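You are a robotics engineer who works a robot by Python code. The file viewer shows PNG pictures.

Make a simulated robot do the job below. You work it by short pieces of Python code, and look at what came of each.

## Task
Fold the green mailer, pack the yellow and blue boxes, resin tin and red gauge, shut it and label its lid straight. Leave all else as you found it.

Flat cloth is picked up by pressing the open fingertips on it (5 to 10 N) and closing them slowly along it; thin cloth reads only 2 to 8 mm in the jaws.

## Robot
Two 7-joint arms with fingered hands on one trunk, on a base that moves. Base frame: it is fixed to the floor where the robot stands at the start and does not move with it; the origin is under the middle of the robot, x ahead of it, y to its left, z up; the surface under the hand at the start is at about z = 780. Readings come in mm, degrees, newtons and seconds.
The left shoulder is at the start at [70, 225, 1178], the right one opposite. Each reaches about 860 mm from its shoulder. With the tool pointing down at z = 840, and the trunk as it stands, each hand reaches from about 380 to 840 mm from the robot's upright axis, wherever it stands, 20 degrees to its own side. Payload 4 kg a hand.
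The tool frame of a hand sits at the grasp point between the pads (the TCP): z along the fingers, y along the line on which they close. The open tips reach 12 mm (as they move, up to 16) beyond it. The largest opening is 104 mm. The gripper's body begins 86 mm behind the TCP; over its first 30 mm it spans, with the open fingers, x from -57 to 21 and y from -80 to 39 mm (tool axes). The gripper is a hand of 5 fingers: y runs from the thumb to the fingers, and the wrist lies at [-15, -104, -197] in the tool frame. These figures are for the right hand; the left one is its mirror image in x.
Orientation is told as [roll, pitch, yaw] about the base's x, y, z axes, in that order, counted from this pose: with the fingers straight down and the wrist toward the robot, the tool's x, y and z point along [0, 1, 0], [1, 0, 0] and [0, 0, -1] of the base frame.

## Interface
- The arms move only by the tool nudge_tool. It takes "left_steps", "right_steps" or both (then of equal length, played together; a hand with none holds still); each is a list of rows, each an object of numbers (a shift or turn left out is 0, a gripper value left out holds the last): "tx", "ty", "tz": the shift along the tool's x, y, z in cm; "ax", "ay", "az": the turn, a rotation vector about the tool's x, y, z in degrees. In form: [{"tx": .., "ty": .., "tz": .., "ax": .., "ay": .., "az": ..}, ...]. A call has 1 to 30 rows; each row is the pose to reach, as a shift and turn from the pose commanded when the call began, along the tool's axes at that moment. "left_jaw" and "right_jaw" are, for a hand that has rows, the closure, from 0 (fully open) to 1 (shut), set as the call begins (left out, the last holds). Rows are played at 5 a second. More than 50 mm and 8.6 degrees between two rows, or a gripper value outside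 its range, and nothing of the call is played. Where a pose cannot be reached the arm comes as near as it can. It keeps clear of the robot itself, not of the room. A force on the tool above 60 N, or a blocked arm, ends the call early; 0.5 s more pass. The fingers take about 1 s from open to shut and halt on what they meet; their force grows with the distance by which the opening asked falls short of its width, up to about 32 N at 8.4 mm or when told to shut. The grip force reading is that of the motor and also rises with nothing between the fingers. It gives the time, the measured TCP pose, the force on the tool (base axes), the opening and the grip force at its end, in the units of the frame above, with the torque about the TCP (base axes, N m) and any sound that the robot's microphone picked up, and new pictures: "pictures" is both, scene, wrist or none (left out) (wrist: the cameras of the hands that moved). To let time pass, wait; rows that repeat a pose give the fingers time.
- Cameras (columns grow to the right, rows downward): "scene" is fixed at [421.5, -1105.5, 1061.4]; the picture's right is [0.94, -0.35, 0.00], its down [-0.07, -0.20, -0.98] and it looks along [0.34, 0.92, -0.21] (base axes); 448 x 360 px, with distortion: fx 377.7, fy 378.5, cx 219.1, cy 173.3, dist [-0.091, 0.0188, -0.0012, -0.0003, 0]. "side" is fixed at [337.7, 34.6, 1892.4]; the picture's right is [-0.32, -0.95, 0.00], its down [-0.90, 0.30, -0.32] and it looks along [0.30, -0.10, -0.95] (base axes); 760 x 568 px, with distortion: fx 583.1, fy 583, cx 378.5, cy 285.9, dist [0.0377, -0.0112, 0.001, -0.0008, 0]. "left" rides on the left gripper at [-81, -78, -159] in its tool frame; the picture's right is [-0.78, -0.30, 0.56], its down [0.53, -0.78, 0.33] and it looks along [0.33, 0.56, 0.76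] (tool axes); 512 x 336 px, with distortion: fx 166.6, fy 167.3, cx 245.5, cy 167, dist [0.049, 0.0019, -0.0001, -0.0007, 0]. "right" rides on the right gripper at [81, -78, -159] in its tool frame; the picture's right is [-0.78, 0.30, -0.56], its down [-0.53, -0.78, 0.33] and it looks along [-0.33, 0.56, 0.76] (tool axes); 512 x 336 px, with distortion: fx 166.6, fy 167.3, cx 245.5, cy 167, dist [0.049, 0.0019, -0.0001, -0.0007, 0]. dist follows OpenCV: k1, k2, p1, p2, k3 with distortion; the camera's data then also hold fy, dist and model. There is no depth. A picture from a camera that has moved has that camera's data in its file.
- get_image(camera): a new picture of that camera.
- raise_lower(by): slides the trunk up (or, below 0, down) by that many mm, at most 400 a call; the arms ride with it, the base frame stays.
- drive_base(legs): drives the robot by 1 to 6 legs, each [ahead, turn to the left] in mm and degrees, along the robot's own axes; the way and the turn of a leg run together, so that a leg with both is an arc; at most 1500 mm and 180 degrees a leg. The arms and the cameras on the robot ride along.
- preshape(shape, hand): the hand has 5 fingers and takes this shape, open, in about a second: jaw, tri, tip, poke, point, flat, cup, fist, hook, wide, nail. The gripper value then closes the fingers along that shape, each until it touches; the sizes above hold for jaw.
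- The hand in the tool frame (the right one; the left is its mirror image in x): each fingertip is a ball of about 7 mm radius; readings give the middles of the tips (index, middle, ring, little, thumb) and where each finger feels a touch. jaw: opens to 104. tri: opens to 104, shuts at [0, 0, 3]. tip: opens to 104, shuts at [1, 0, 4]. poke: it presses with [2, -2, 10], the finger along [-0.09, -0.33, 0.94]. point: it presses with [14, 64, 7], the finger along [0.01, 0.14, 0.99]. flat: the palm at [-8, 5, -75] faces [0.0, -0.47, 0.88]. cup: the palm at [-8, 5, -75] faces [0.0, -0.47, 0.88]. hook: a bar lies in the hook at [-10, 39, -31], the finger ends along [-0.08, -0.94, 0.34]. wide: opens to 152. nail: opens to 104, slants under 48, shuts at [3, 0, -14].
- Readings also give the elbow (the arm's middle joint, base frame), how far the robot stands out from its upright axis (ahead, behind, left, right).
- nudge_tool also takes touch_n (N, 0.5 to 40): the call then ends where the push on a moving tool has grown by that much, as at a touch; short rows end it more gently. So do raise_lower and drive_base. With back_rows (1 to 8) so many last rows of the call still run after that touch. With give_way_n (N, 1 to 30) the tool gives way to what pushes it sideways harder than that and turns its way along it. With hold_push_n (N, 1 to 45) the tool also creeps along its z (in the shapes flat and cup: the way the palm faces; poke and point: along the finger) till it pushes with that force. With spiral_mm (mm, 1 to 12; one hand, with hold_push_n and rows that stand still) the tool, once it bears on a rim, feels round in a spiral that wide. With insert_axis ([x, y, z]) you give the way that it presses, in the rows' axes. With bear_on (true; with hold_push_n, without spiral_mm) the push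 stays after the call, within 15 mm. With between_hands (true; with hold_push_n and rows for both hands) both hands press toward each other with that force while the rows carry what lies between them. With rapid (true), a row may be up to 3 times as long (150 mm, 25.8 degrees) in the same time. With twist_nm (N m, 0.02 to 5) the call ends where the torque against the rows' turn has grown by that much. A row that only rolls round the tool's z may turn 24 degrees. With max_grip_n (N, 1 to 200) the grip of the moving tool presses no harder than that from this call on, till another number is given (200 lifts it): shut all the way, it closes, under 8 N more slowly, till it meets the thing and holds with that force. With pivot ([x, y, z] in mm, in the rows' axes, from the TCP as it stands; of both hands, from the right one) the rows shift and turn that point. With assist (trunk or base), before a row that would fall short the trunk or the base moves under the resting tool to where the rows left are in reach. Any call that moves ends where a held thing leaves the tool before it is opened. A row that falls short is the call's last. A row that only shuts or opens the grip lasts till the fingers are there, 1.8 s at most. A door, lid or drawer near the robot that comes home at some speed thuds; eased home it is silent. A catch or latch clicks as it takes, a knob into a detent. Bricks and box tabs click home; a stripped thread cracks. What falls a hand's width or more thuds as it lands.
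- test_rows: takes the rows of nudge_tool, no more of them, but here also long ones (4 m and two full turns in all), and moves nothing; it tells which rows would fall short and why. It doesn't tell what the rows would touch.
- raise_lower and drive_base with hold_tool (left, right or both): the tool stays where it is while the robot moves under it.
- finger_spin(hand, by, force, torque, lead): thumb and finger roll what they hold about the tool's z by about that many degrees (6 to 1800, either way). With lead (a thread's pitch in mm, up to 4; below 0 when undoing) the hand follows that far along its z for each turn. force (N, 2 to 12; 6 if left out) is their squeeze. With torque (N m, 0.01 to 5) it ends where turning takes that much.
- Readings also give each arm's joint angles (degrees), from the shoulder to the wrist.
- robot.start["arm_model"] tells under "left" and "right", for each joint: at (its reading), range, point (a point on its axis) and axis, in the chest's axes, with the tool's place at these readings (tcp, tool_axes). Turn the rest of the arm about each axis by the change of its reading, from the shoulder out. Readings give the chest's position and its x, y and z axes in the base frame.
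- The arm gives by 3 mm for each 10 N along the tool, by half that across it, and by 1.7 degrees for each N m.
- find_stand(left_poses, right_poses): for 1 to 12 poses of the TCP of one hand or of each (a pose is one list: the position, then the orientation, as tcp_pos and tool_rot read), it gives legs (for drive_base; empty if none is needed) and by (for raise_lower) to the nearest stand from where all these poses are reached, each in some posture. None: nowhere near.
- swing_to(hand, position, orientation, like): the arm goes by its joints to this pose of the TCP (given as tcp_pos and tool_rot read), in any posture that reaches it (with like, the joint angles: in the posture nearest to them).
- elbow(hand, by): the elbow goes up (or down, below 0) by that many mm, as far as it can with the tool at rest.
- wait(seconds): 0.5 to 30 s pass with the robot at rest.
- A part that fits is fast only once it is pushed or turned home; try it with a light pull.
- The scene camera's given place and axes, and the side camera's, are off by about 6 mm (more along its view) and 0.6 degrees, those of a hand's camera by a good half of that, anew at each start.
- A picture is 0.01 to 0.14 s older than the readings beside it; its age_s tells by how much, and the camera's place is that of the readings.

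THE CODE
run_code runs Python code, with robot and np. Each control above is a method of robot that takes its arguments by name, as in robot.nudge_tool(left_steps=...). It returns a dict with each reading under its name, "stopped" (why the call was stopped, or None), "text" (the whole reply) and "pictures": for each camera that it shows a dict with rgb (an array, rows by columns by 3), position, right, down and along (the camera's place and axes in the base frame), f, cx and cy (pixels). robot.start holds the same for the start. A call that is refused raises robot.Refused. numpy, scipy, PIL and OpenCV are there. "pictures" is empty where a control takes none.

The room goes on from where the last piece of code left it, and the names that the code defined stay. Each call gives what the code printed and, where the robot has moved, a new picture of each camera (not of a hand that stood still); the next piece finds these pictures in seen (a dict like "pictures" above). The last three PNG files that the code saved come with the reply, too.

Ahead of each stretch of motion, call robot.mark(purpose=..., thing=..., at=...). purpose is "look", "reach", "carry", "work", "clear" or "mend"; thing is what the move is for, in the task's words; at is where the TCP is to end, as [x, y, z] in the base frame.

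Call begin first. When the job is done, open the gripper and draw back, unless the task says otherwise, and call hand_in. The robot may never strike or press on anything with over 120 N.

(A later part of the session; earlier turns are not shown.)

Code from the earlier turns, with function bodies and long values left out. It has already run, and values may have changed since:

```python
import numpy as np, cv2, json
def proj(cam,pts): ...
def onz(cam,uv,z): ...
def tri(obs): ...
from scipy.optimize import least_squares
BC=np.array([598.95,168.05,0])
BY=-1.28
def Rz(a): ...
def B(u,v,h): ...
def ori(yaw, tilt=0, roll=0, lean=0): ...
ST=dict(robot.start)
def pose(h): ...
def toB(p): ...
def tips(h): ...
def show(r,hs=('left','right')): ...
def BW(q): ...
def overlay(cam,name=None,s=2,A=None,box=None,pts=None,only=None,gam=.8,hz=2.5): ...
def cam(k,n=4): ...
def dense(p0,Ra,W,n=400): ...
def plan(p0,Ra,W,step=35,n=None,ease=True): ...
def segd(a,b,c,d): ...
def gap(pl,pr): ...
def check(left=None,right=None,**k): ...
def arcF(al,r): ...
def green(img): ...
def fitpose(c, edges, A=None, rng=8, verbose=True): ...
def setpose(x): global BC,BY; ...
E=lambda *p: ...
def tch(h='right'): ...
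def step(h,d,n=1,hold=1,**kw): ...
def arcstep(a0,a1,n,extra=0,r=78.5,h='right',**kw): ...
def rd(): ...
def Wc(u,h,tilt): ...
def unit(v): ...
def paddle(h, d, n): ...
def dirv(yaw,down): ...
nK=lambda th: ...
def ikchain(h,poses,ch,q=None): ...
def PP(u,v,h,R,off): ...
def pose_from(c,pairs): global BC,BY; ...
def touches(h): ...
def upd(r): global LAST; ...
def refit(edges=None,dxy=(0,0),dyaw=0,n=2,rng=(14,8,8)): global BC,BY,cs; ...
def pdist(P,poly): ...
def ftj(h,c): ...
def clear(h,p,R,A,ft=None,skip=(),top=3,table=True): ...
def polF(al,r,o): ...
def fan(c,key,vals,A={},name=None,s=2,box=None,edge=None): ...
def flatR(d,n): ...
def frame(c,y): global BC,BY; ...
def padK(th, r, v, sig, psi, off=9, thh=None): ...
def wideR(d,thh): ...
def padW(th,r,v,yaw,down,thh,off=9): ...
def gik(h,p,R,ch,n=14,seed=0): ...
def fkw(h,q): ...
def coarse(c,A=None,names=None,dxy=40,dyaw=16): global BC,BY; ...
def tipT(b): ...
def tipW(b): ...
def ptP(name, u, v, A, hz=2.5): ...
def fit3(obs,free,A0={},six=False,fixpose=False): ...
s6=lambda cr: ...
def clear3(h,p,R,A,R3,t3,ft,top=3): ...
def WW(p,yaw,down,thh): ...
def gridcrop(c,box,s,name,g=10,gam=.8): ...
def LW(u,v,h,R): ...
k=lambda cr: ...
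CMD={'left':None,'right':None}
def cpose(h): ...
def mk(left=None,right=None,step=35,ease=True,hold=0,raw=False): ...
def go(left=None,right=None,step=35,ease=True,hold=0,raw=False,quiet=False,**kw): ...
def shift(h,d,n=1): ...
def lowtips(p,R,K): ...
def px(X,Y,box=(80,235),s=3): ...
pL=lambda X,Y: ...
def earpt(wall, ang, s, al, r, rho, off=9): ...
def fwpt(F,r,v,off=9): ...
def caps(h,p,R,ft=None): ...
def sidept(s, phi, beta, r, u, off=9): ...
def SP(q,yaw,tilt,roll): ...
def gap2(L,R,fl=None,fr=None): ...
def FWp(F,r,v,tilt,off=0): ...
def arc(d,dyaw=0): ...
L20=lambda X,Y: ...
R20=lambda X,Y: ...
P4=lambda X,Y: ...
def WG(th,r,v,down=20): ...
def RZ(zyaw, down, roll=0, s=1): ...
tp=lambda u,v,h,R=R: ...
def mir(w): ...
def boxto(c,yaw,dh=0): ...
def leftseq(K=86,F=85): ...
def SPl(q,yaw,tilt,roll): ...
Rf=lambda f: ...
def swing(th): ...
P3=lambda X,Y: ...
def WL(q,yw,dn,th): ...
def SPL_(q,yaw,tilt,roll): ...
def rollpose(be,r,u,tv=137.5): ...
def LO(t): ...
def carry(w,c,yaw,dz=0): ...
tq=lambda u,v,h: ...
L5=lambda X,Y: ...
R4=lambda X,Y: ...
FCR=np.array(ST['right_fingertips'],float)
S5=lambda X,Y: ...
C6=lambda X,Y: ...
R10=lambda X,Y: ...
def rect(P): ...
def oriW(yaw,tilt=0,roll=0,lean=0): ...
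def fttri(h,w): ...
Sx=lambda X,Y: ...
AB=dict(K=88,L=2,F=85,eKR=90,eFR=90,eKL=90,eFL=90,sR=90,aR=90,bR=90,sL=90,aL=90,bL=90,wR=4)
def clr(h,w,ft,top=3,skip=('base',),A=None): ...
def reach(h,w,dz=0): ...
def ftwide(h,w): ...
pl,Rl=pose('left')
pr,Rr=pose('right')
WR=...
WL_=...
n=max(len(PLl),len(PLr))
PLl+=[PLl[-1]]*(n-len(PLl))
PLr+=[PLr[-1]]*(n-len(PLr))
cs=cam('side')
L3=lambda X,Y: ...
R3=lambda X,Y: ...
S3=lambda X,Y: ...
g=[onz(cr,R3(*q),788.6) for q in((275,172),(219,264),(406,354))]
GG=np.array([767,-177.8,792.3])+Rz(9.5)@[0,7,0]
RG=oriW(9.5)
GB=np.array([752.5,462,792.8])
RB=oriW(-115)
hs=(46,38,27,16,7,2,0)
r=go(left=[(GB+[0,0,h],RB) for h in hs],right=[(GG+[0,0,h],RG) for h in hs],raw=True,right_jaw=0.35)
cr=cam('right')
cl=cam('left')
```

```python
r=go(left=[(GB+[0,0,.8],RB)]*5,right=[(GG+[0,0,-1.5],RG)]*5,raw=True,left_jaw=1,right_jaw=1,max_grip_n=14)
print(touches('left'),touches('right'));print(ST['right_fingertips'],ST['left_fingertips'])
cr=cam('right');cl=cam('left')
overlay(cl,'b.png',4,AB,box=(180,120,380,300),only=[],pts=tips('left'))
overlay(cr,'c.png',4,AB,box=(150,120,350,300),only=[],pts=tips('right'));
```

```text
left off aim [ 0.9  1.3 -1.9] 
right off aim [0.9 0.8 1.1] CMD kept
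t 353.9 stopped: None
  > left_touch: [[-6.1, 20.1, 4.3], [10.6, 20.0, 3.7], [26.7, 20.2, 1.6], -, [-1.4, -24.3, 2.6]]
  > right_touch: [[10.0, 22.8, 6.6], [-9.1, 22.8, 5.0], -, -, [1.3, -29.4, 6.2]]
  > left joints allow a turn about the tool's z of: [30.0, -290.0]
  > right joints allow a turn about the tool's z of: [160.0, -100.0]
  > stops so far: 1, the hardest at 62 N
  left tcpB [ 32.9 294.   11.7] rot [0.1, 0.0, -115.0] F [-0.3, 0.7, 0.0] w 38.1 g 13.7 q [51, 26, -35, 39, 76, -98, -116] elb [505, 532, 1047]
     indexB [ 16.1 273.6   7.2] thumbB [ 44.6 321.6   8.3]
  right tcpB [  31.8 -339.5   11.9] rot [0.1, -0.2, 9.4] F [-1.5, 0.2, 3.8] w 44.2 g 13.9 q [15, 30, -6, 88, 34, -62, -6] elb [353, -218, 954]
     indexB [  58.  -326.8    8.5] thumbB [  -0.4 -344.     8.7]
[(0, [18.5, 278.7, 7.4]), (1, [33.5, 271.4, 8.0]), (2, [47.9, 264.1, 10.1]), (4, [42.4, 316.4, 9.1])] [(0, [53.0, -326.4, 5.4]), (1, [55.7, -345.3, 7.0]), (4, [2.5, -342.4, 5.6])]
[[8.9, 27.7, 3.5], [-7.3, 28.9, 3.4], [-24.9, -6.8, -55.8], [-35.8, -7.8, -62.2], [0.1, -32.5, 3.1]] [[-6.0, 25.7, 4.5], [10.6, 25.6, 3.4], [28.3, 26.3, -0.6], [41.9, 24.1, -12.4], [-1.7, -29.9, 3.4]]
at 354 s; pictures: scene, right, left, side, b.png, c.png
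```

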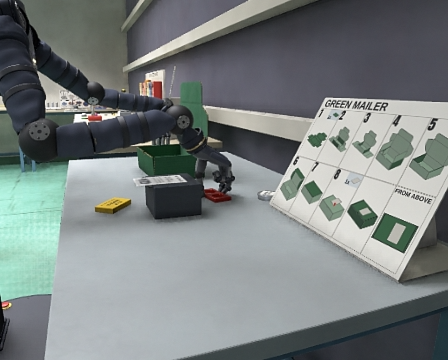

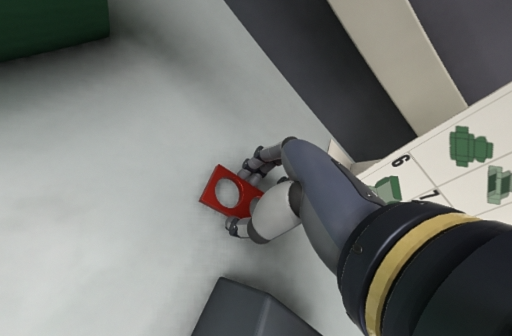

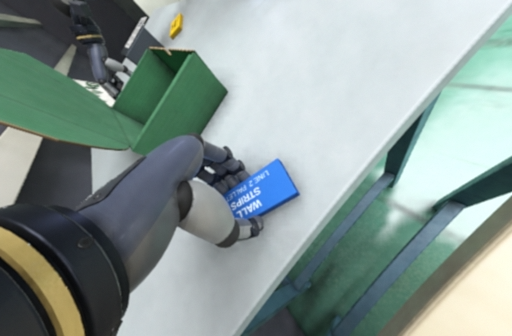

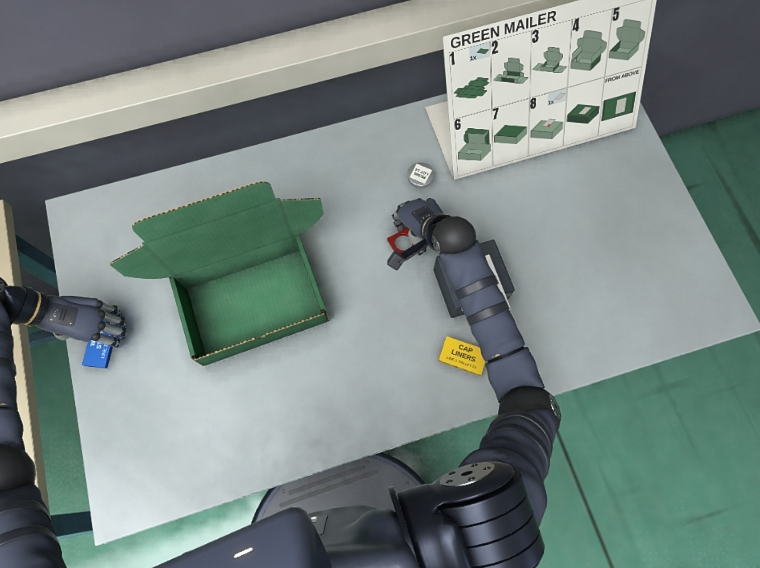

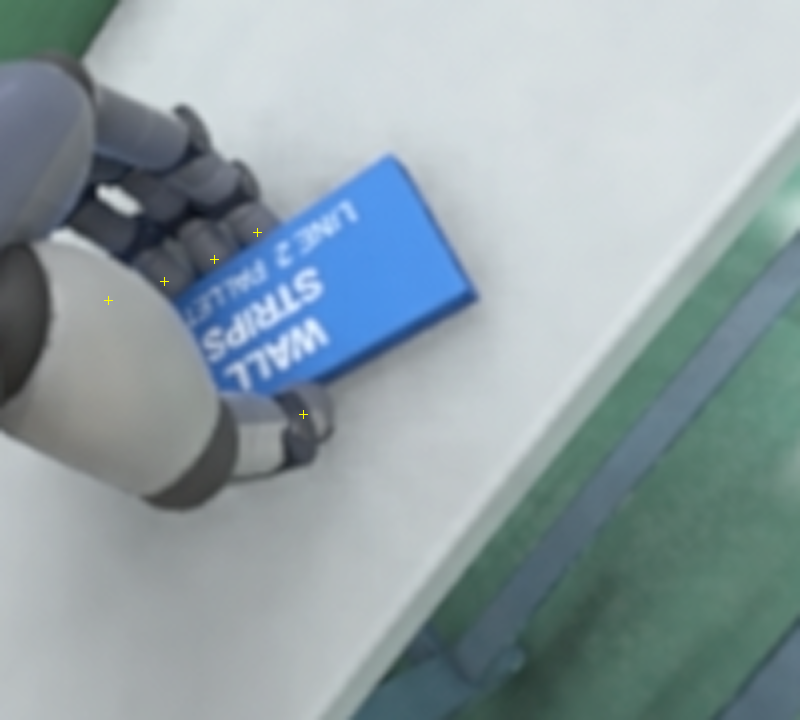

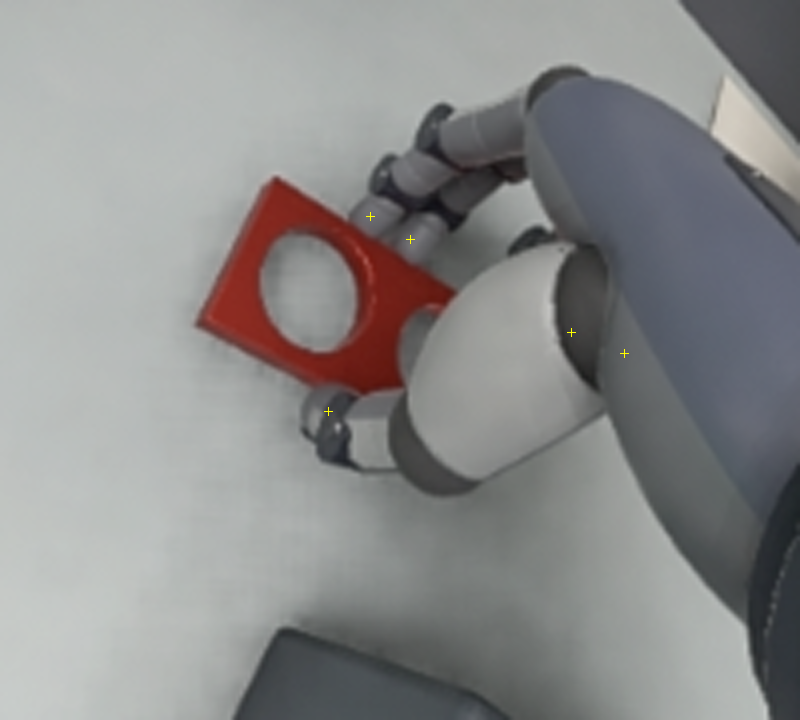

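```python
L4=lambda X,Y:px(X,Y,(180,120),4);R4=lambda X,Y:px(X,Y,(150,120),4)
pl,Rl=pose('left');pr,Rr=pose('right')
print('blue in tool',[(Rl.T@(onz(cl,L4(*q),793.5)-pl)).round(1) for q in((391,154),(471,289),(180,291))])
print('gauge in tool',[(Rr.T@(onz(cr,R4(*q),788.6)-pr)).round(1) for q in((276,177),(198,320),(452,292))])
cs=cam('side',8)
overlay(cs,'a.png',6,AB,box=(160,225,345,375),only=[],gam=.7);
```

```text
blue in tool [array([-54.9,  18.8,  -1.9]), array([-56.6, -24.2,  -1.9]), array([22.5, 19.2, -1.8])]
gauge in tool [array([41.7, 20.9,  3.4]), array([ 43.3, -27.3,   3.3]), array([-28.5,  20.7,   3.3])]
at 354 s; pictures: a.png
```

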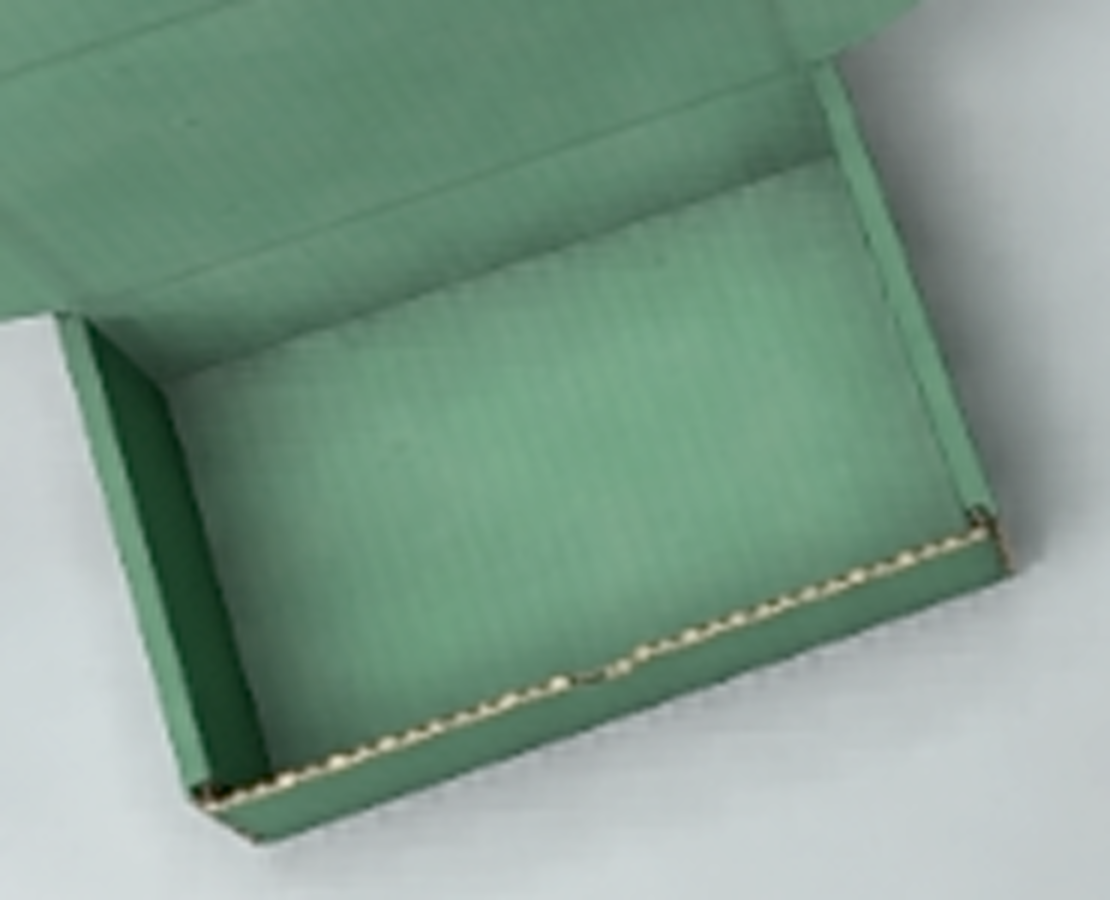

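```python
S6=lambda X,Y:px(X,Y,(160,225),6)
def fitbox(obs,setit=True):
    def f(x): return np.ravel([proj(c,np.array([x[0],x[1],780])+Rz(x[2])@np.array(q,float))[0]-uv for c,q,uv in obs])
    s=least_squares(f,[BC[0],BC[1],BY],loss='soft_l1');print(s.x.round(2),np.abs(s.fun).reshape(-1,2).max(1).round(2))
    if setit: frame(s.x[:2],s.x[2])
fitbox([(cs,(-82.5,127.3,0),S6(260,845)),(cs,(-82.5,-127.3,0),S6(1013,573)),(cs,(-82.5,127.3,79.5),S6(186,793)),(cs,(82.5,127.3,79.5),S6(57,314)),(cs,(82.5,-127.3,79.5),S6(833,58)),(cs,(-82.5,-127.3,79.5),S6(996,514)),(cs,(79.7,118.5,2.5),S6(166,384)),(cs,(79.7,-118.5,2.5),S6(833,155))])
print('front top',toB(onz(cs,S6(215,803),859)).round(1),toB(onz(cs,S6(985,533),859)).round(1),'lid crease',toB(onz(cs,S6(450,183),859)).round(1))
```

```text
[732.09 168.33   1.65] [0.4  1.05 0.66 0.92 1.34 0.24 0.68 1.19]
front top [-87.3 119.6  79. ] [ -87.6 -122.5   79. ] lid crease [80.7  0.1 79. ]
at 354 s; pictures: none, as the robot has not moved
```

```python
AB.update(K=89,L=2.5,F=85.3)
flB=np.array(ST['left_fingertips']);frG=np.array(ST['right_fingertips'])
RP0=ori(0,3)
WR=[(pr+[0,0,25],Rr),(B(12,-320,105),ori(7,1)),(B(-6,-220,122),ori(3,2)),(B(2,-85,120),RP0),(B(11,-52,92),RP0),(B(12,-50,45),RP0)]
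WL_=[(pl+[0,0,25],Rl),(B(10,290,85),ori(-100,0)),(B(-15,262,118),ori(-60,2)),(B(-12,215,122),ori(-12,3))]
PL=check(left=WL_,right=WR,step=36)
for a,b in zip(PL['left'],PL['right']): print(toB(a[0]).round(),clr('left',a,flB,1),toB(b[0]).round(),clr('right',b,frG,2),gap2(a,b,flB,frG)[0])
```

```text
rows 16 hand gap (96.4, 'cam', 'cam')
every row is in reach
left fingertips at the last pose, as now bent (base frame): [[740.0, 372.0, 901.0], [743.0, 389.0, 901.0], [745.0, 405.0, 905.0], [746.0, 419.0, 917.0], [687.0, 387.0, 899.0]]
right fingertips at the last pose, as now bent (base frame): [[772.0, 128.0, 821.0], [774.0, 111.0, 821.0], [736.0, 93.0, 879.0], [735.0, 82.0, 885.0], [713.0, 117.0, 819.0]]
[ 30. 294.  29.] [(66.7, 'palm1', 'wL')] [  25. -340.   25.] [(24.3, 'thumb0', 'dispenser'), (28.5, 'thumb', 'dispenser')] 491.1
[ 25. 294.  58.] [(59.6, 'f3a', 'wL')] [  24. -338.   54.] [(30.2, 'thumb', 'dispenser'), (34.5, 'thumb0', 'dispenser')] 489.1
[ 14. 291.  79.] [(56.4, 'f3a', 'wL')] [  19. -332.   82.] [(31.1, 'thumb', 'dispenser'), (54.8, 'thumb0', 'dispenser')] 484.1
[  7. 288.  90.] [(54.5, 'f3a', 'wL')] [  11. -319.  106.] [(42.3, 'thumb', 'dispenser'), (73.4, 'thumb', 'label')] 473.9
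[  0. 284.  99.] [(53.8, 'f3a', 'wL')] [   4. -293.  114.] [(65.3, 'thumb', 'dispenser'), (85.2, 'f0a', 'wR')] 446.0
[ -5. 279. 106.] [(54.4, 'f3a', 'wL')] [  -2. -265.  119.] [(61.1, 'f0a', 'wR'), (63.1, 'f0b', 'wR')] 414.6
[-10. 274. 112.] [(55.6, 'f3a', 'wL')] [  -6. -236.  122.] [(38.6, 'f0a', 'wR'), (40.6, 'f0b', 'wR')] 381.7
[-14. 268. 116.] [(54.8, 'f2a', 'wL')] [  -6. -207.  122.] [(21.3, 'f0a', 'wR'), (23.3, 'f0b', 'wR')] 348.9
[-15. 262. 118.] [(52.9, 'f2a', 'wL')] [  -4. -179.  122.] [(12.1, 'f1a', 'wR'), (14.1, 'f1b', 'wR')] 317.2
[-15. 255. 119.] [(51.0, 'f2a', 'wL')] [  -3. -150.  122.] [(12.6, 'f1a', 'wR'), (14.6, 'f1b', 'wR')] 284.3
[-15. 249. 120.] [(49.5, 'f1a', 'wL')] [  -1. -121.  121.] [(12.9, 'f1a', 'wR'), (14.9, 'f1b', 'wR')] 245.2
[-15. 242. 121.] [(45.9, 'f1a', 'wL')] [  1. -92. 120.] [(11.8, 'f1a', 'L'), (13.8, 'f1b', 'L')] 194.1
[-15. 235. 121.] [(42.8, 'f1a', 'wL')] [  6. -66. 111.] [(7.1, 'f1a', 'L'), (9.1, 'f1b', 'L')] 146.9
[-14. 227. 122.] [(40.2, 'f1a', 'wL')] [ 11. -52.  88.] [(2.8, 'f1a', 'L'), (4.8, 'f1b', 'L')] 114.6
[-13. 219. 122.] [(37.8, 'f1a', 'wL')] [ 12. -50.  59.] [(2.8, 'f1a', 'L'), (4.8, 'f1b', 'L')] 100.1
[-12. 215. 122.] [(36.6, 'f1a', 'wL')] [ 12. -50.  45.] [(3.1, 'f1a', 'L'), (3.7, 'f1a', 'K')] 96.4
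at 354 s; pictures: scene, side
```

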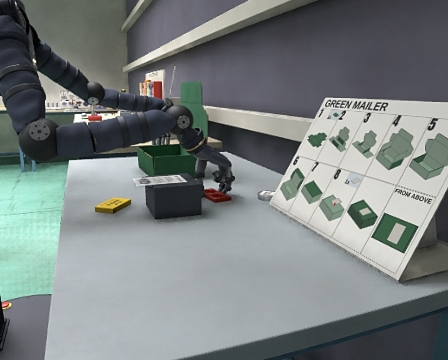

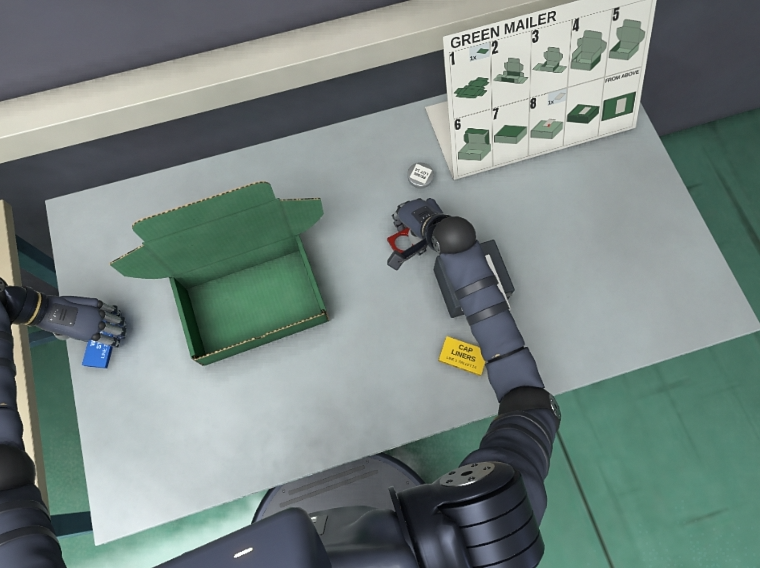

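```python
WR=[(pr+[0,0,25],Rr),(B(12,-320,105),ori(7,1)),(B(-10,-220,122),ori(3,2)),(B(-4,-85,122),RP0),(B(5,-51,94),RP0),(B(10,-50,45),RP0)]
robot.mark(purpose='carry',thing='red gauge and blue box',at=B(12,-50,16).round().tolist())
r=go(left=WL_,right=WR,step=36)
cs=cam('side');cr=cam('right');cl=cam('left')
overlay(cr,'c.png',2.5,AB,only=['base','F','K','bR','bL'],pts=tips('right'))
overlay(cl,'b.png',2.5,AB,only=['base','F','K','bR','bL','wL'],pts=tips('left'));
```

```text
left off aim [ 1.3 -1.4  2.1] 
right off aim [-1.6 -0.7 -1.5] 
t 357.6 stopped: None
  > left_touch: [[-6.1, 19.8, 3.4], [11.0, 19.5, 4.5], [26.6, 20.0, 2.6], -, [0.1, -23.6, 3.0]]
  > right_touch: [[9.4, 21.6, 3.7], [-8.8, 21.8, 4.0], -, -, [0.9, -26.0, 3.3]]
  > left joints allow a turn about the tool's z of: [210.0, -80.0]
  > right joints allow a turn about the tool's z of: [50.0, -210.0]
  > stops so far: 1, the hardest at 62 N
  left tcpB [-10.7 213.6 124.1] rot [0.0, -2.8, -10.5] F [1.1, -0.3, 0.4] w 36.0 g 13.7 q [17, 31, -19, 117, 25, -82, 20] elb [365, 563, 957]
     indexB [ 13.  201.9 121.3] thumbB [-38.5 220.1 119.6]
  right tcpB [  8.4 -50.7  43.5] rot [-0.1, -2.8, 1.6] F [-0.3, 0.3, -1.9] w 42.2 g 13.9 q [24, 12, -42, 98, -1, -78, 43] elb [410, -109, 936]
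     indexB [ 35.7 -41.9  41.6] thumbB [-22.8 -50.8  39.2]
at 358 s; pictures: scene, right, left, side, c.png, b.png
```

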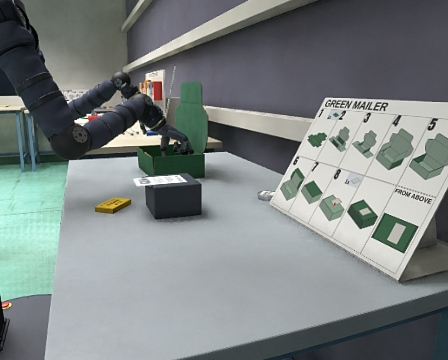

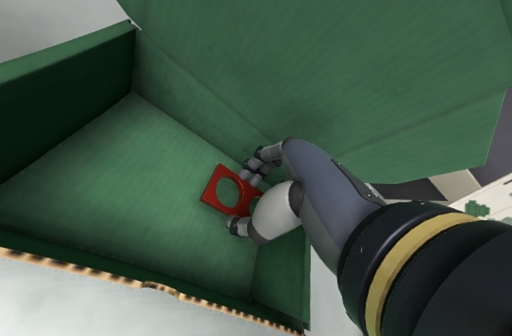

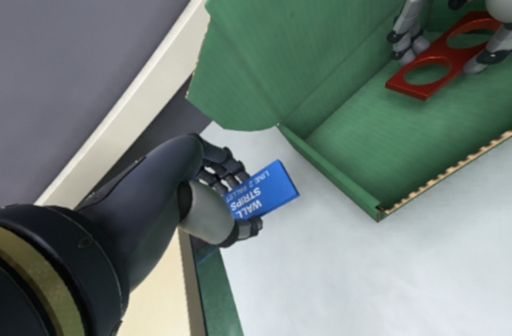

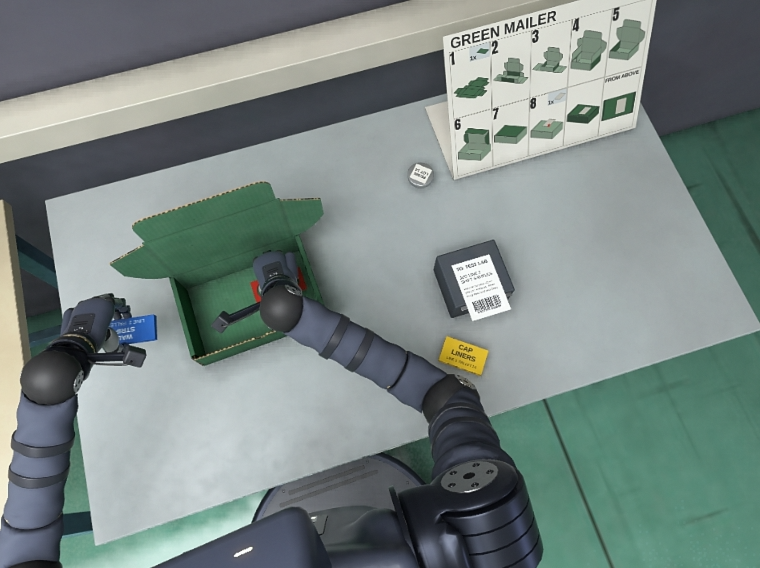

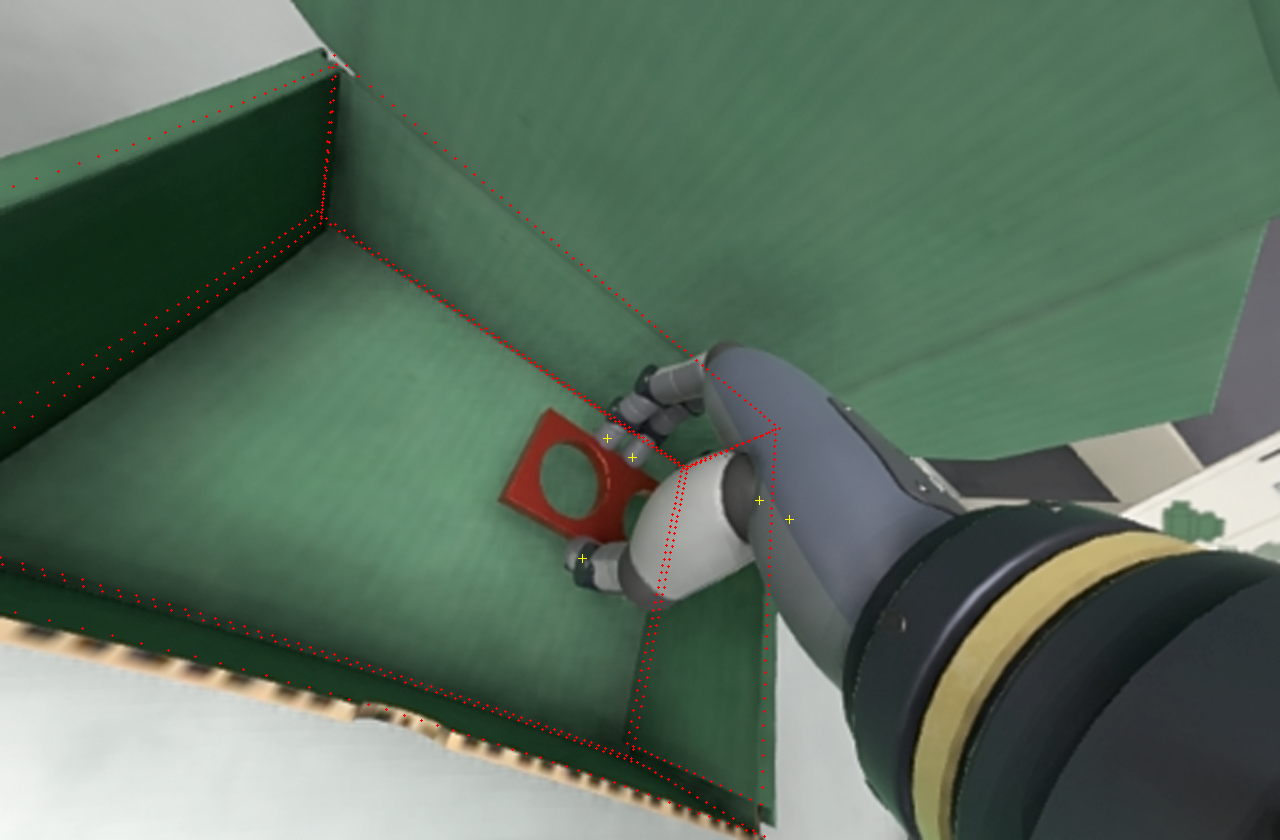

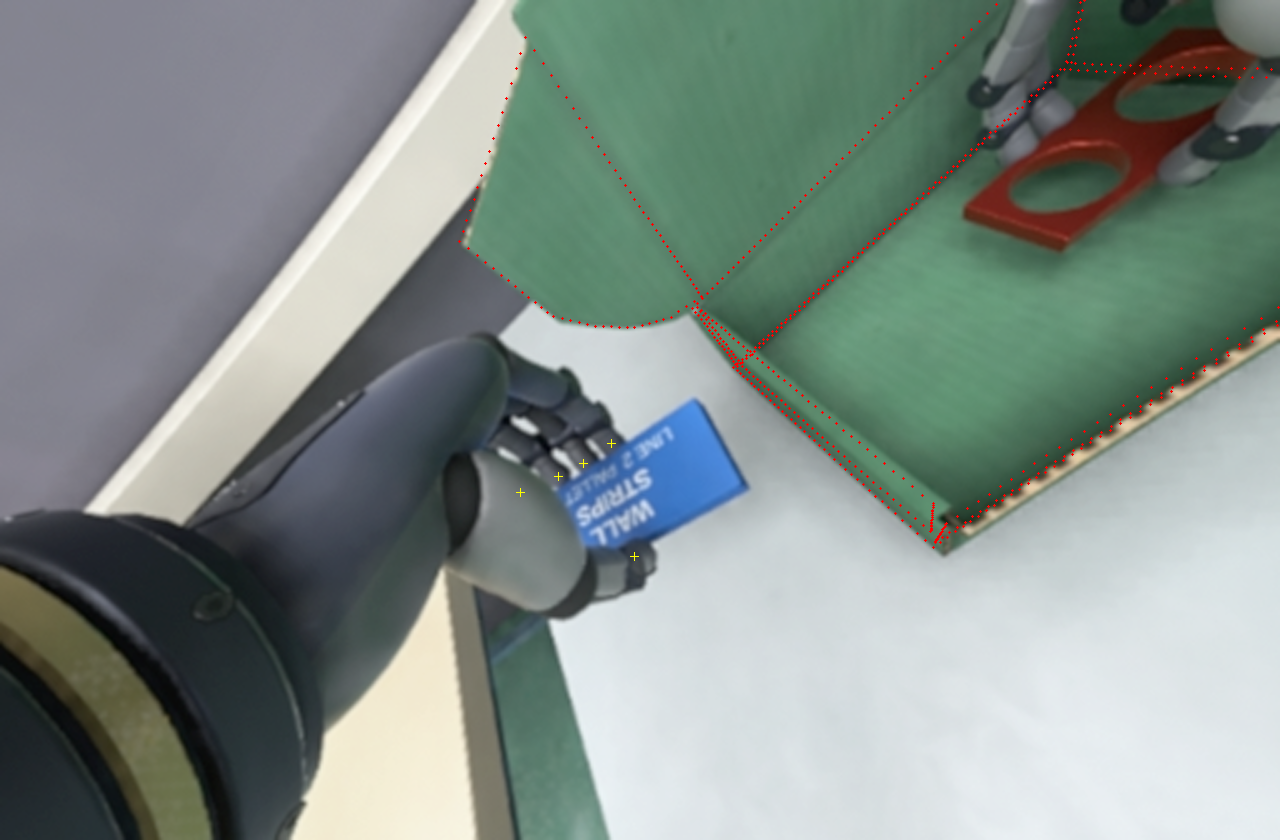

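```python
Z=lambda X,Y:px(X,Y,(0,0),2.5)
p,e=tri([(cl,Z(986,90)),(cr,Z(650,381))]);pr,Rr=pose('right');print(Rr.T@(p-pr),e,toB(p))
p,e=tri([(cl,Z(1228,143)),(cr,Z(585,572))]);print(Rr.T@(p-pr),e,toB(p))
print(toB(onz(cr,Z(333,228),782.5)),toB(onz(cl,Z(765,347),782.5)),toB(onz(cr,Z(622,737),782.5)))
```

```text
[ 15.64749189  40.95329351 -33.09520204] [0.8960425267008664, 0.8378784152052335] [ 47.65969988 -35.02501473  78.52892212]
[  3.33916226 -39.22891786 -10.48413708] [0.33820814349663664, 0.2495672293068294] [-31.33431569 -47.30206007  52.04945993]
[ 78.14757268 116.93619886   2.5       ] [ 74.90042502 100.47193841   2.5       ] [ -74.12207514 -118.28425226    2.5       ]
at 358 s; pictures: none, as the robot has not moved
```

```python
RP0=ori(0,2)
r=go(right=[(B(15,-50,36),ori(0,2.5)),(B(18,-50,25),RP0),(B(19,-50,18.5),RP0),(B(19,-50,16),RP0)],raw=True)
print(touches('right'))
if ST['right_force'][2]<8:
    robot.mark(purpose='clear',thing='red gauge',at=B(15,-50,110).round().tolist())
    r=upd(robot.nudge_tool(right_steps=[{}],right_jaw=0.45));show(r,('right',));CMD['right']=None
cr=cam('right');cl=cam('left')
overlay(cr,'c.png',4,AB,box=(160,110,340,290),only=['base'],pts=tips('right'))
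overlay(cl,'b.png',4,AB,box=(340,0,512,140),only=['base']);
```

```text
right off aim [ 1.2 -0.6  0.2] 
t 358.7 stopped: None
  > left_touch: [[-6.7, 20.2, 3.7], [11.1, 20.6, 4.2], [26.4, 20.3, 2.0], -, [-0.5, -24.1, 2.3]]
  > right_touch: [[8.5, 22.7, 3.9], [-8.4, 21.6, 4.1], -, -, [-0.3, -25.8, 3.7]]
  > right joints allow a turn about the tool's z of: [50.0, -150.0]
  > stops so far: 1, the hardest at 62 N
  right tcpB [ 20.2 -50.6  16.2] rot [-0.1, -2.3, 1.7] F [0.4, -0.5, 0.0] w 42.2 g 14.1 q [25, 11, -42, 92, -1, -73, 43] elb [413, -102, 940]
     indexB [ 47.5 -41.8  14.1] thumbB [-11.  -50.8  12.1]
[(0, [43.0, -42.1, 13.2]), (1, [41.9, -59.0, 13.0]), (4, [-5.5, -51.0, 11.5])]
t 360.2 stopped: None
  > left_touch: [[-6.3, 20.0, 4.9], [11.5, 20.4, 3.2], [27.4, 20.3, 2.4], -, [-0.1, -23.4, 3.1]]
  > right_touch: [-, -, -, -, [4.6, -41.3, 11.7]]
  > right joints allow a turn about the tool's z of: [50.0, -150.0]
  > stops so far: 1, the hardest at 62 N
  right tcpB [ 19.8 -50.8  16.3] rot [-0.1, -2.2, 1.7] F [-1.1, 0.4, 1.3] w 59.0 g 9.8 q [25, 11, -42, 92, -1, -73, 43] elb [415, -104, 935]
     indexB [ 55.3 -41.8  13.3] thumbB [-18.3 -51.6  12.2]
at 360 s; pictures: scene, right, side, c.png, b.png
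```

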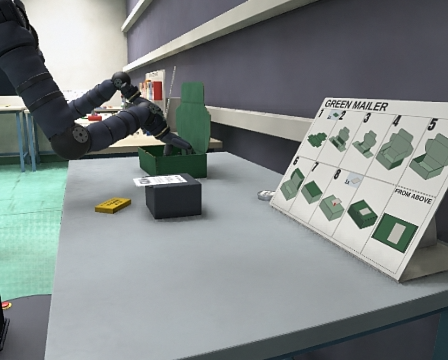

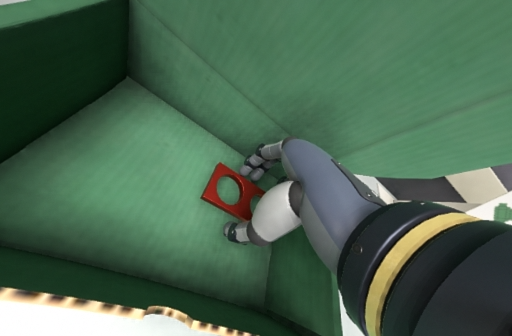

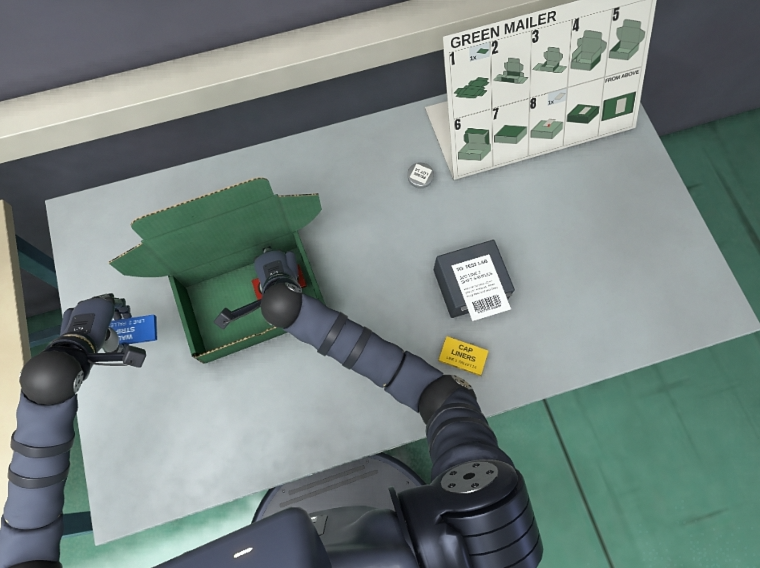

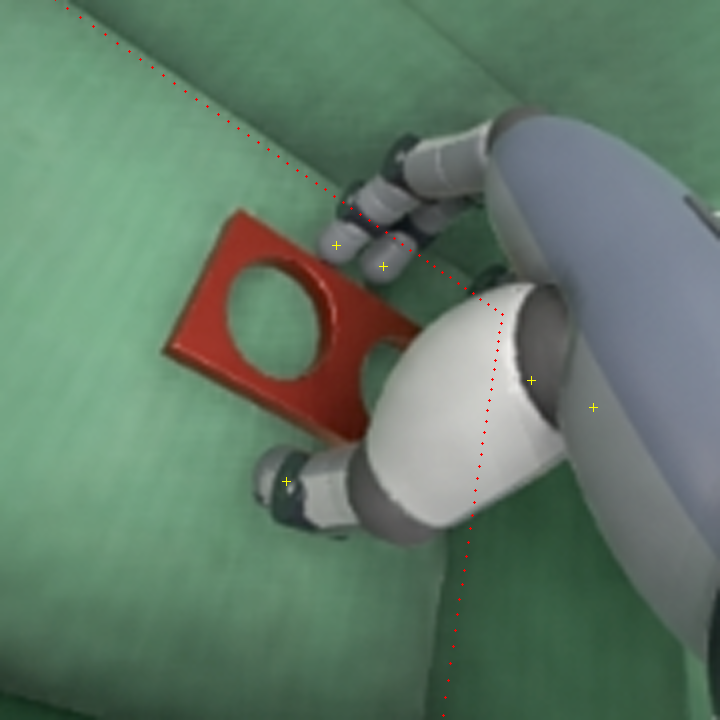

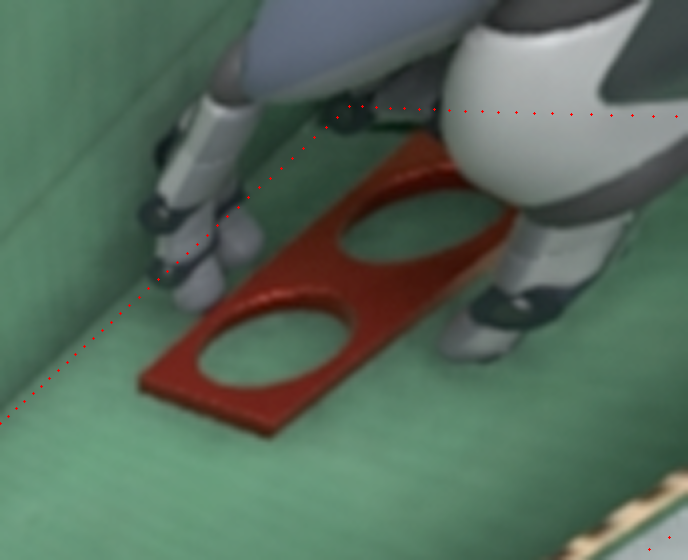

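```python
cs=cam('side',6)
overlay(cs,'a.png',6,AB,box=(160,225,345,375),only=[],gam=.7)
overlay(cr,'c.png',2.5,AB,only=[]);
```

```text
at 360 s; pictures: a.png, c.png
```

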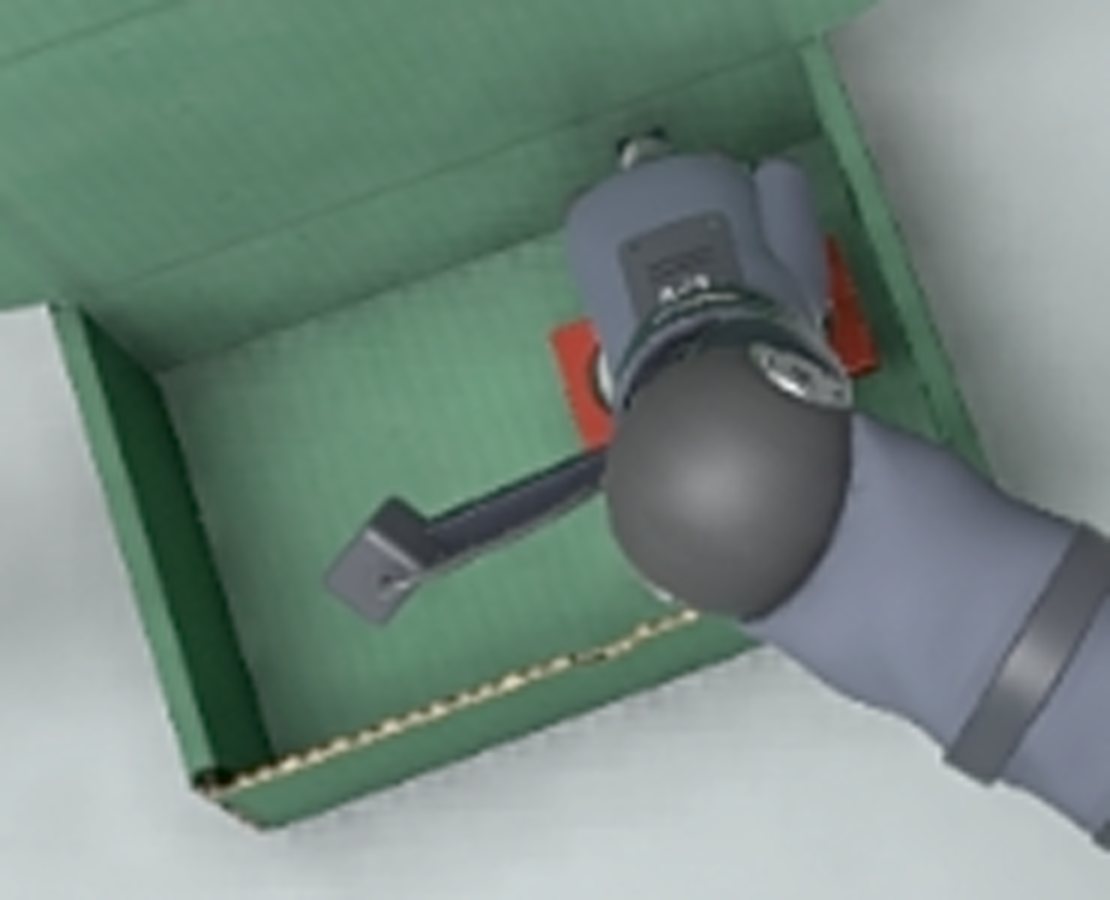

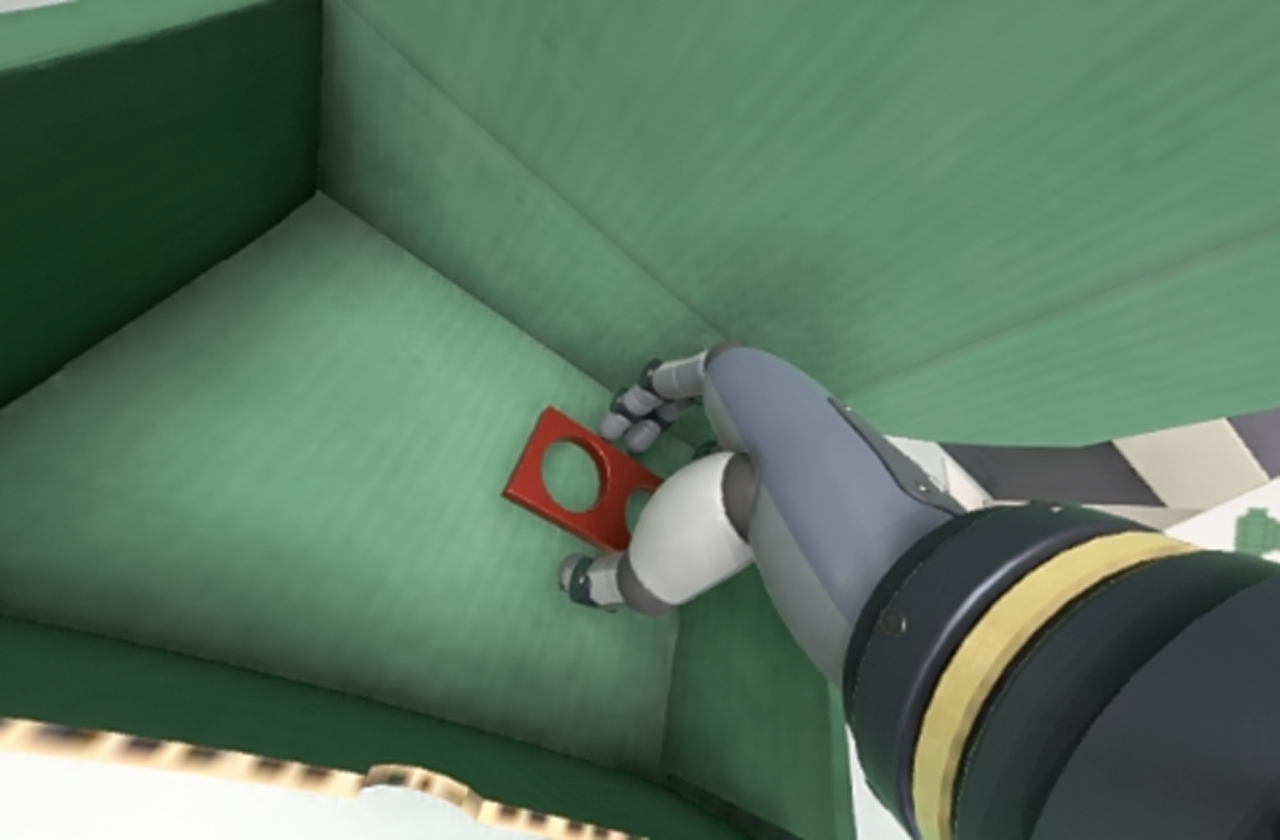

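```python
fitbox([(cs,(-82.5,127.3,0),S6(263,832)),(cs,(-82.5,127.3,79.5),S6(191,781)),(cs,(82.5,127.3,79.5),S6(50,305)),(cs,(82.5,-127.3,79.5),S6(825,37)),(cs,(79.7,118.5,2.5),S6(158,373)),(cr,(79.7,118.5,2.5),Z(318,190)),(cr,(-79.7,-118.5,2.5),Z(661,773))])
print('gauge',[toB(onz(cr,Z(*q),791.3)).round(1) for q in((550,407),(502,491))],[toB(onz(cs,S6(*q),791.3)).round(1) for q in((553,329),(835,236),(879,366))])
pl,Rl=pose('left');pr,Rr=pose('right');print(toB(pr))
GY=np.array([504.3,-185.9,792.5])+Rz(52)@[0,3,0];RY=oriW(52,0,0,-10)
WR=[(pr+[-1,0,22],Rr),(B(2,-50,100),ori(3,2)),(B(-50,-130,132),ori(20,2,0,-3)),(np.array([540,-110,905.]),oriW(46,0,0,-9)),(GY+[-6,6,70],RY)]
WL_=[(B(-8,120,124),ori(-3,3)),(B(0,66,118),ori(0,3)),(B(7,57,92),ori(0,3)),(B(11,56,46),ori(0,3))]
PLr=plan(*cpose('right'),WR,36);PLl=[(pl,Rl)]*5+plan(pl,Rl,WL_,32)
n=max(len(PLl),len(PLr));PLl+=[PLl[-1]]*(n-len(PLl));PLr+=[PLr[-1]]*(n-len(PLr));print(n)
fr=fttri('right',59)
for a,b in zip(PLl,PLr): print(toB(a[0]).round(),clr('left',a,flB,2),toB(b[0]).round(),clr('right',b,fr,2),gap2(a,b,flB,fr)[0])
_,rows=mk(left=PLl,right=PLr,raw=True);print(robot.test_rows(**rows)['text'].split('\n')[0])
```

```text
[738.23 168.18   3.1 ] [0.76 0.67 0.65 1.71 0.68 1.36 0.56]
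gauge [array([40.6, -9.4, 11.3]), array([-7.8, -5.3, 11.3])] [array([ 43.2, -10.6,  11.3]), array([  39.8, -108.8,   11.3]), array([  -9.2, -107.2,   11.3])]
[ 12.33881684 -50.82477998  16.3       ]
15
[-11. 216. 124.] [(34.9, 'f1a', 'wL'), (36.2, 'f0a', 'wL')] [ 12. -51.  34.] [(0.3, 'f1a', 'K'), (1.7, 'f1a', 'L')] 105.9
[-11. 216. 124.] [(34.9, 'f1a', 'wL'), (36.2, 'f0a', 'wL')] [  8. -50.  69.] [(2.5, 'f1a', 'L'), (4.5, 'f1b', 'L')] 89.5
[-11. 216. 124.] [(34.9, 'f1a', 'wL'), (36.2, 'f0a', 'wL')] [  1. -50. 103.] [(8.9, 'f1a', 'L'), (10.9, 'f1b', 'L')] 82.3
[-11. 216. 124.] [(34.9, 'f1a', 'wL'), (36.2, 'f0a', 'wL')] [-15. -74. 120.] [(24.6, 'f1a', 'L'), (26.6, 'f1b', 'L')] 110.0
[-11. 216. 124.] [(34.9, 'f1a', 'wL'), (36.2, 'f0a', 'wL')] [ -32. -104.  129.] [(36.5, 'thumb', 'aR'), (36.5, 'thumb', 'bR')] 147.9
[-11. 202. 124.] [(28.6, 'f1a', 'wL'), (30.6, 'f1b', 'wL')] [ -53. -133.  132.] [(41.3, 'f1b', 'aR'), (41.3, 'f1b', 'sR')] 172.0
[-11. 173. 124.] [(24.4, 'f2a', 'wL'), (24.8, 'f1a', 'wL')] [ -78. -158.  132.] [(41.0, 'f0b', 'aR'), (41.0, 'f0b', 'sR')] 178.1
[-10. 145. 124.] [(22.9, 'f2a', 'wL'), (23.7, 'f1a', 'wL')] [-105. -180.  131.] [(47.5, 'f0b', 'aR'), (47.5, 'f0b', 'sR')] 188.3
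[ -8. 117. 124.] [(22.2, 'f1a', 'wL'), (22.4, 'f2a', 'wL')] [-134. -201.  130.] [(63.0, 'f0b', 'sR'), (63.8, 'f0b', 'F')] 185.6
[ -5.  89. 122.] [(19.5, 'f1a', 'L'), (20.2, 'f2a', 'L')] [-163. -223.  129.] [(89.1, 'f0b', 'F'), (89.6, 'f0b', 'sR')] 181.2
[  2.  63. 115.] [(13.6, 'f1a', 'L'), (14.7, 'f2a', 'L')] [-190. -245.  127.] [(95.7, 'thumb', 'dispenser'), (101.3, 'thumb', 'label')] 184.3
[ 8. 57. 88.] [(8.3, 'f1a', 'L'), (9.4, 'f2a', 'L')] [-215. -270.  125.] [(81.6, 'thumb', 'label'), (88.9, 'thumb', 'dispenser')] 200.0
[11. 56. 60.] [(6.0, 'f1a', 'L'), (7.1, 'f2a', 'L')] [-236. -296.  112.] [(65.9, 'thumb', 'label'), (78.3, 'f1b', 'dispenser')] 226.3
[11. 56. 46.] [(5.9, 'f1a', 'L'), (6.3, 'f1a', 'K')] [-253. -320.   93.] [(60.8, 'thumb', 'label'), (61.6, 'f1b', 'dispenser')] 255.7
[11. 56. 46.] [(5.9, 'f1a', 'L'), (6.3, 'f1a', 'K')] [-261. -333.   82.] [(48.3, 'f3a', 'label'), (50.3, 'f3b', 'label')] 272.1
every row is in reach
at 360 s; pictures: scene, side
```

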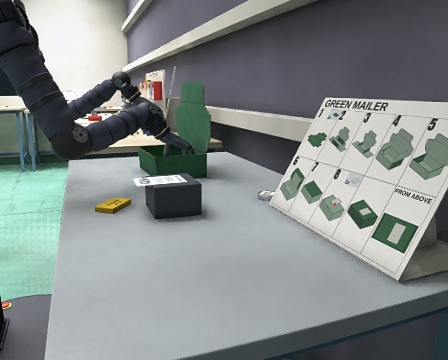

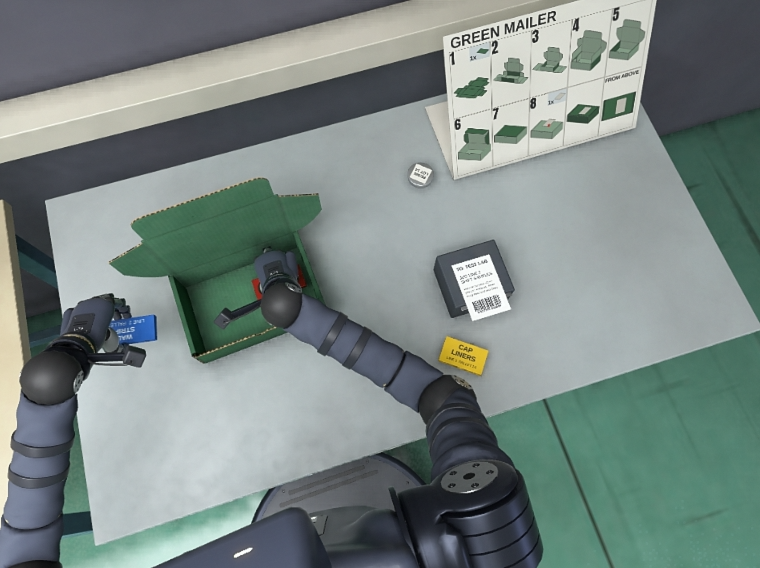

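```python
robot.mark(purpose='carry',thing='blue box',at=B(13,54,16).round().tolist())
r=go(left=PLl,right=PLr,raw=True)
cs=cam('side');cr=cam('right');cl=cam('left')
overlay(cr,'c.png',4,AB,box=(150,130,350,310),only=[],pts=tips('right'))
overlay(cl,'b.png',2.5,AB,only=['base','F','K','bR','bL'],pts=tips('left'));
```

```text
left off aim [-30.3 158.6  78.1] 
right off aim [257.7 296.6 -65.8] 
t 360.9 stopped: stopped in row 2 (right hand): the held thing left the tool; the commanded pose is now the measured one
  > left_touch: [[-6.1, 19.6, 3.6], [10.8, 20.7, 3.5], [27.2, 19.2, 2.5], -, [-0.3, -24.2, 3.2]]
  > left joints allow a turn about the tool's z of: [210.0, -80.0]
  > right joints allow a turn about the tool's z of: [50.0, -150.0]
  > stops so far: 1, the hardest at 62 N
  > stopped in row 2 (right hand): the held thing left the tool; the commanded pose is now the measured one
  left tcpB [-10.7 216.  124.1] rot [0.0, -2.8, -10.6] F [0.6, -0.3, -0.5] w 35.9 g 14.0 q [17, 31, -19, 117, 25, -82, 20] elb [368, 562, 958]
     indexB [ 12.7 203.7 121.3] thumbB [-38.3 223.2 119.6]
  right tcpB [ 12.7 -50.4  16.7] rot [-0.1, -2.2, 1.7] F [-0.6, 0.0, 1.2] w 57.8 g 0.1 q [25, 11, -42, 92, -1, -74, 43] elb [414, -105, 939]
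     indexB [ 49.4 -43.   14.1] thumbB [-25.4 -50.2  12.6]
at 361 s; pictures: scene, side, c.png, b.png
```

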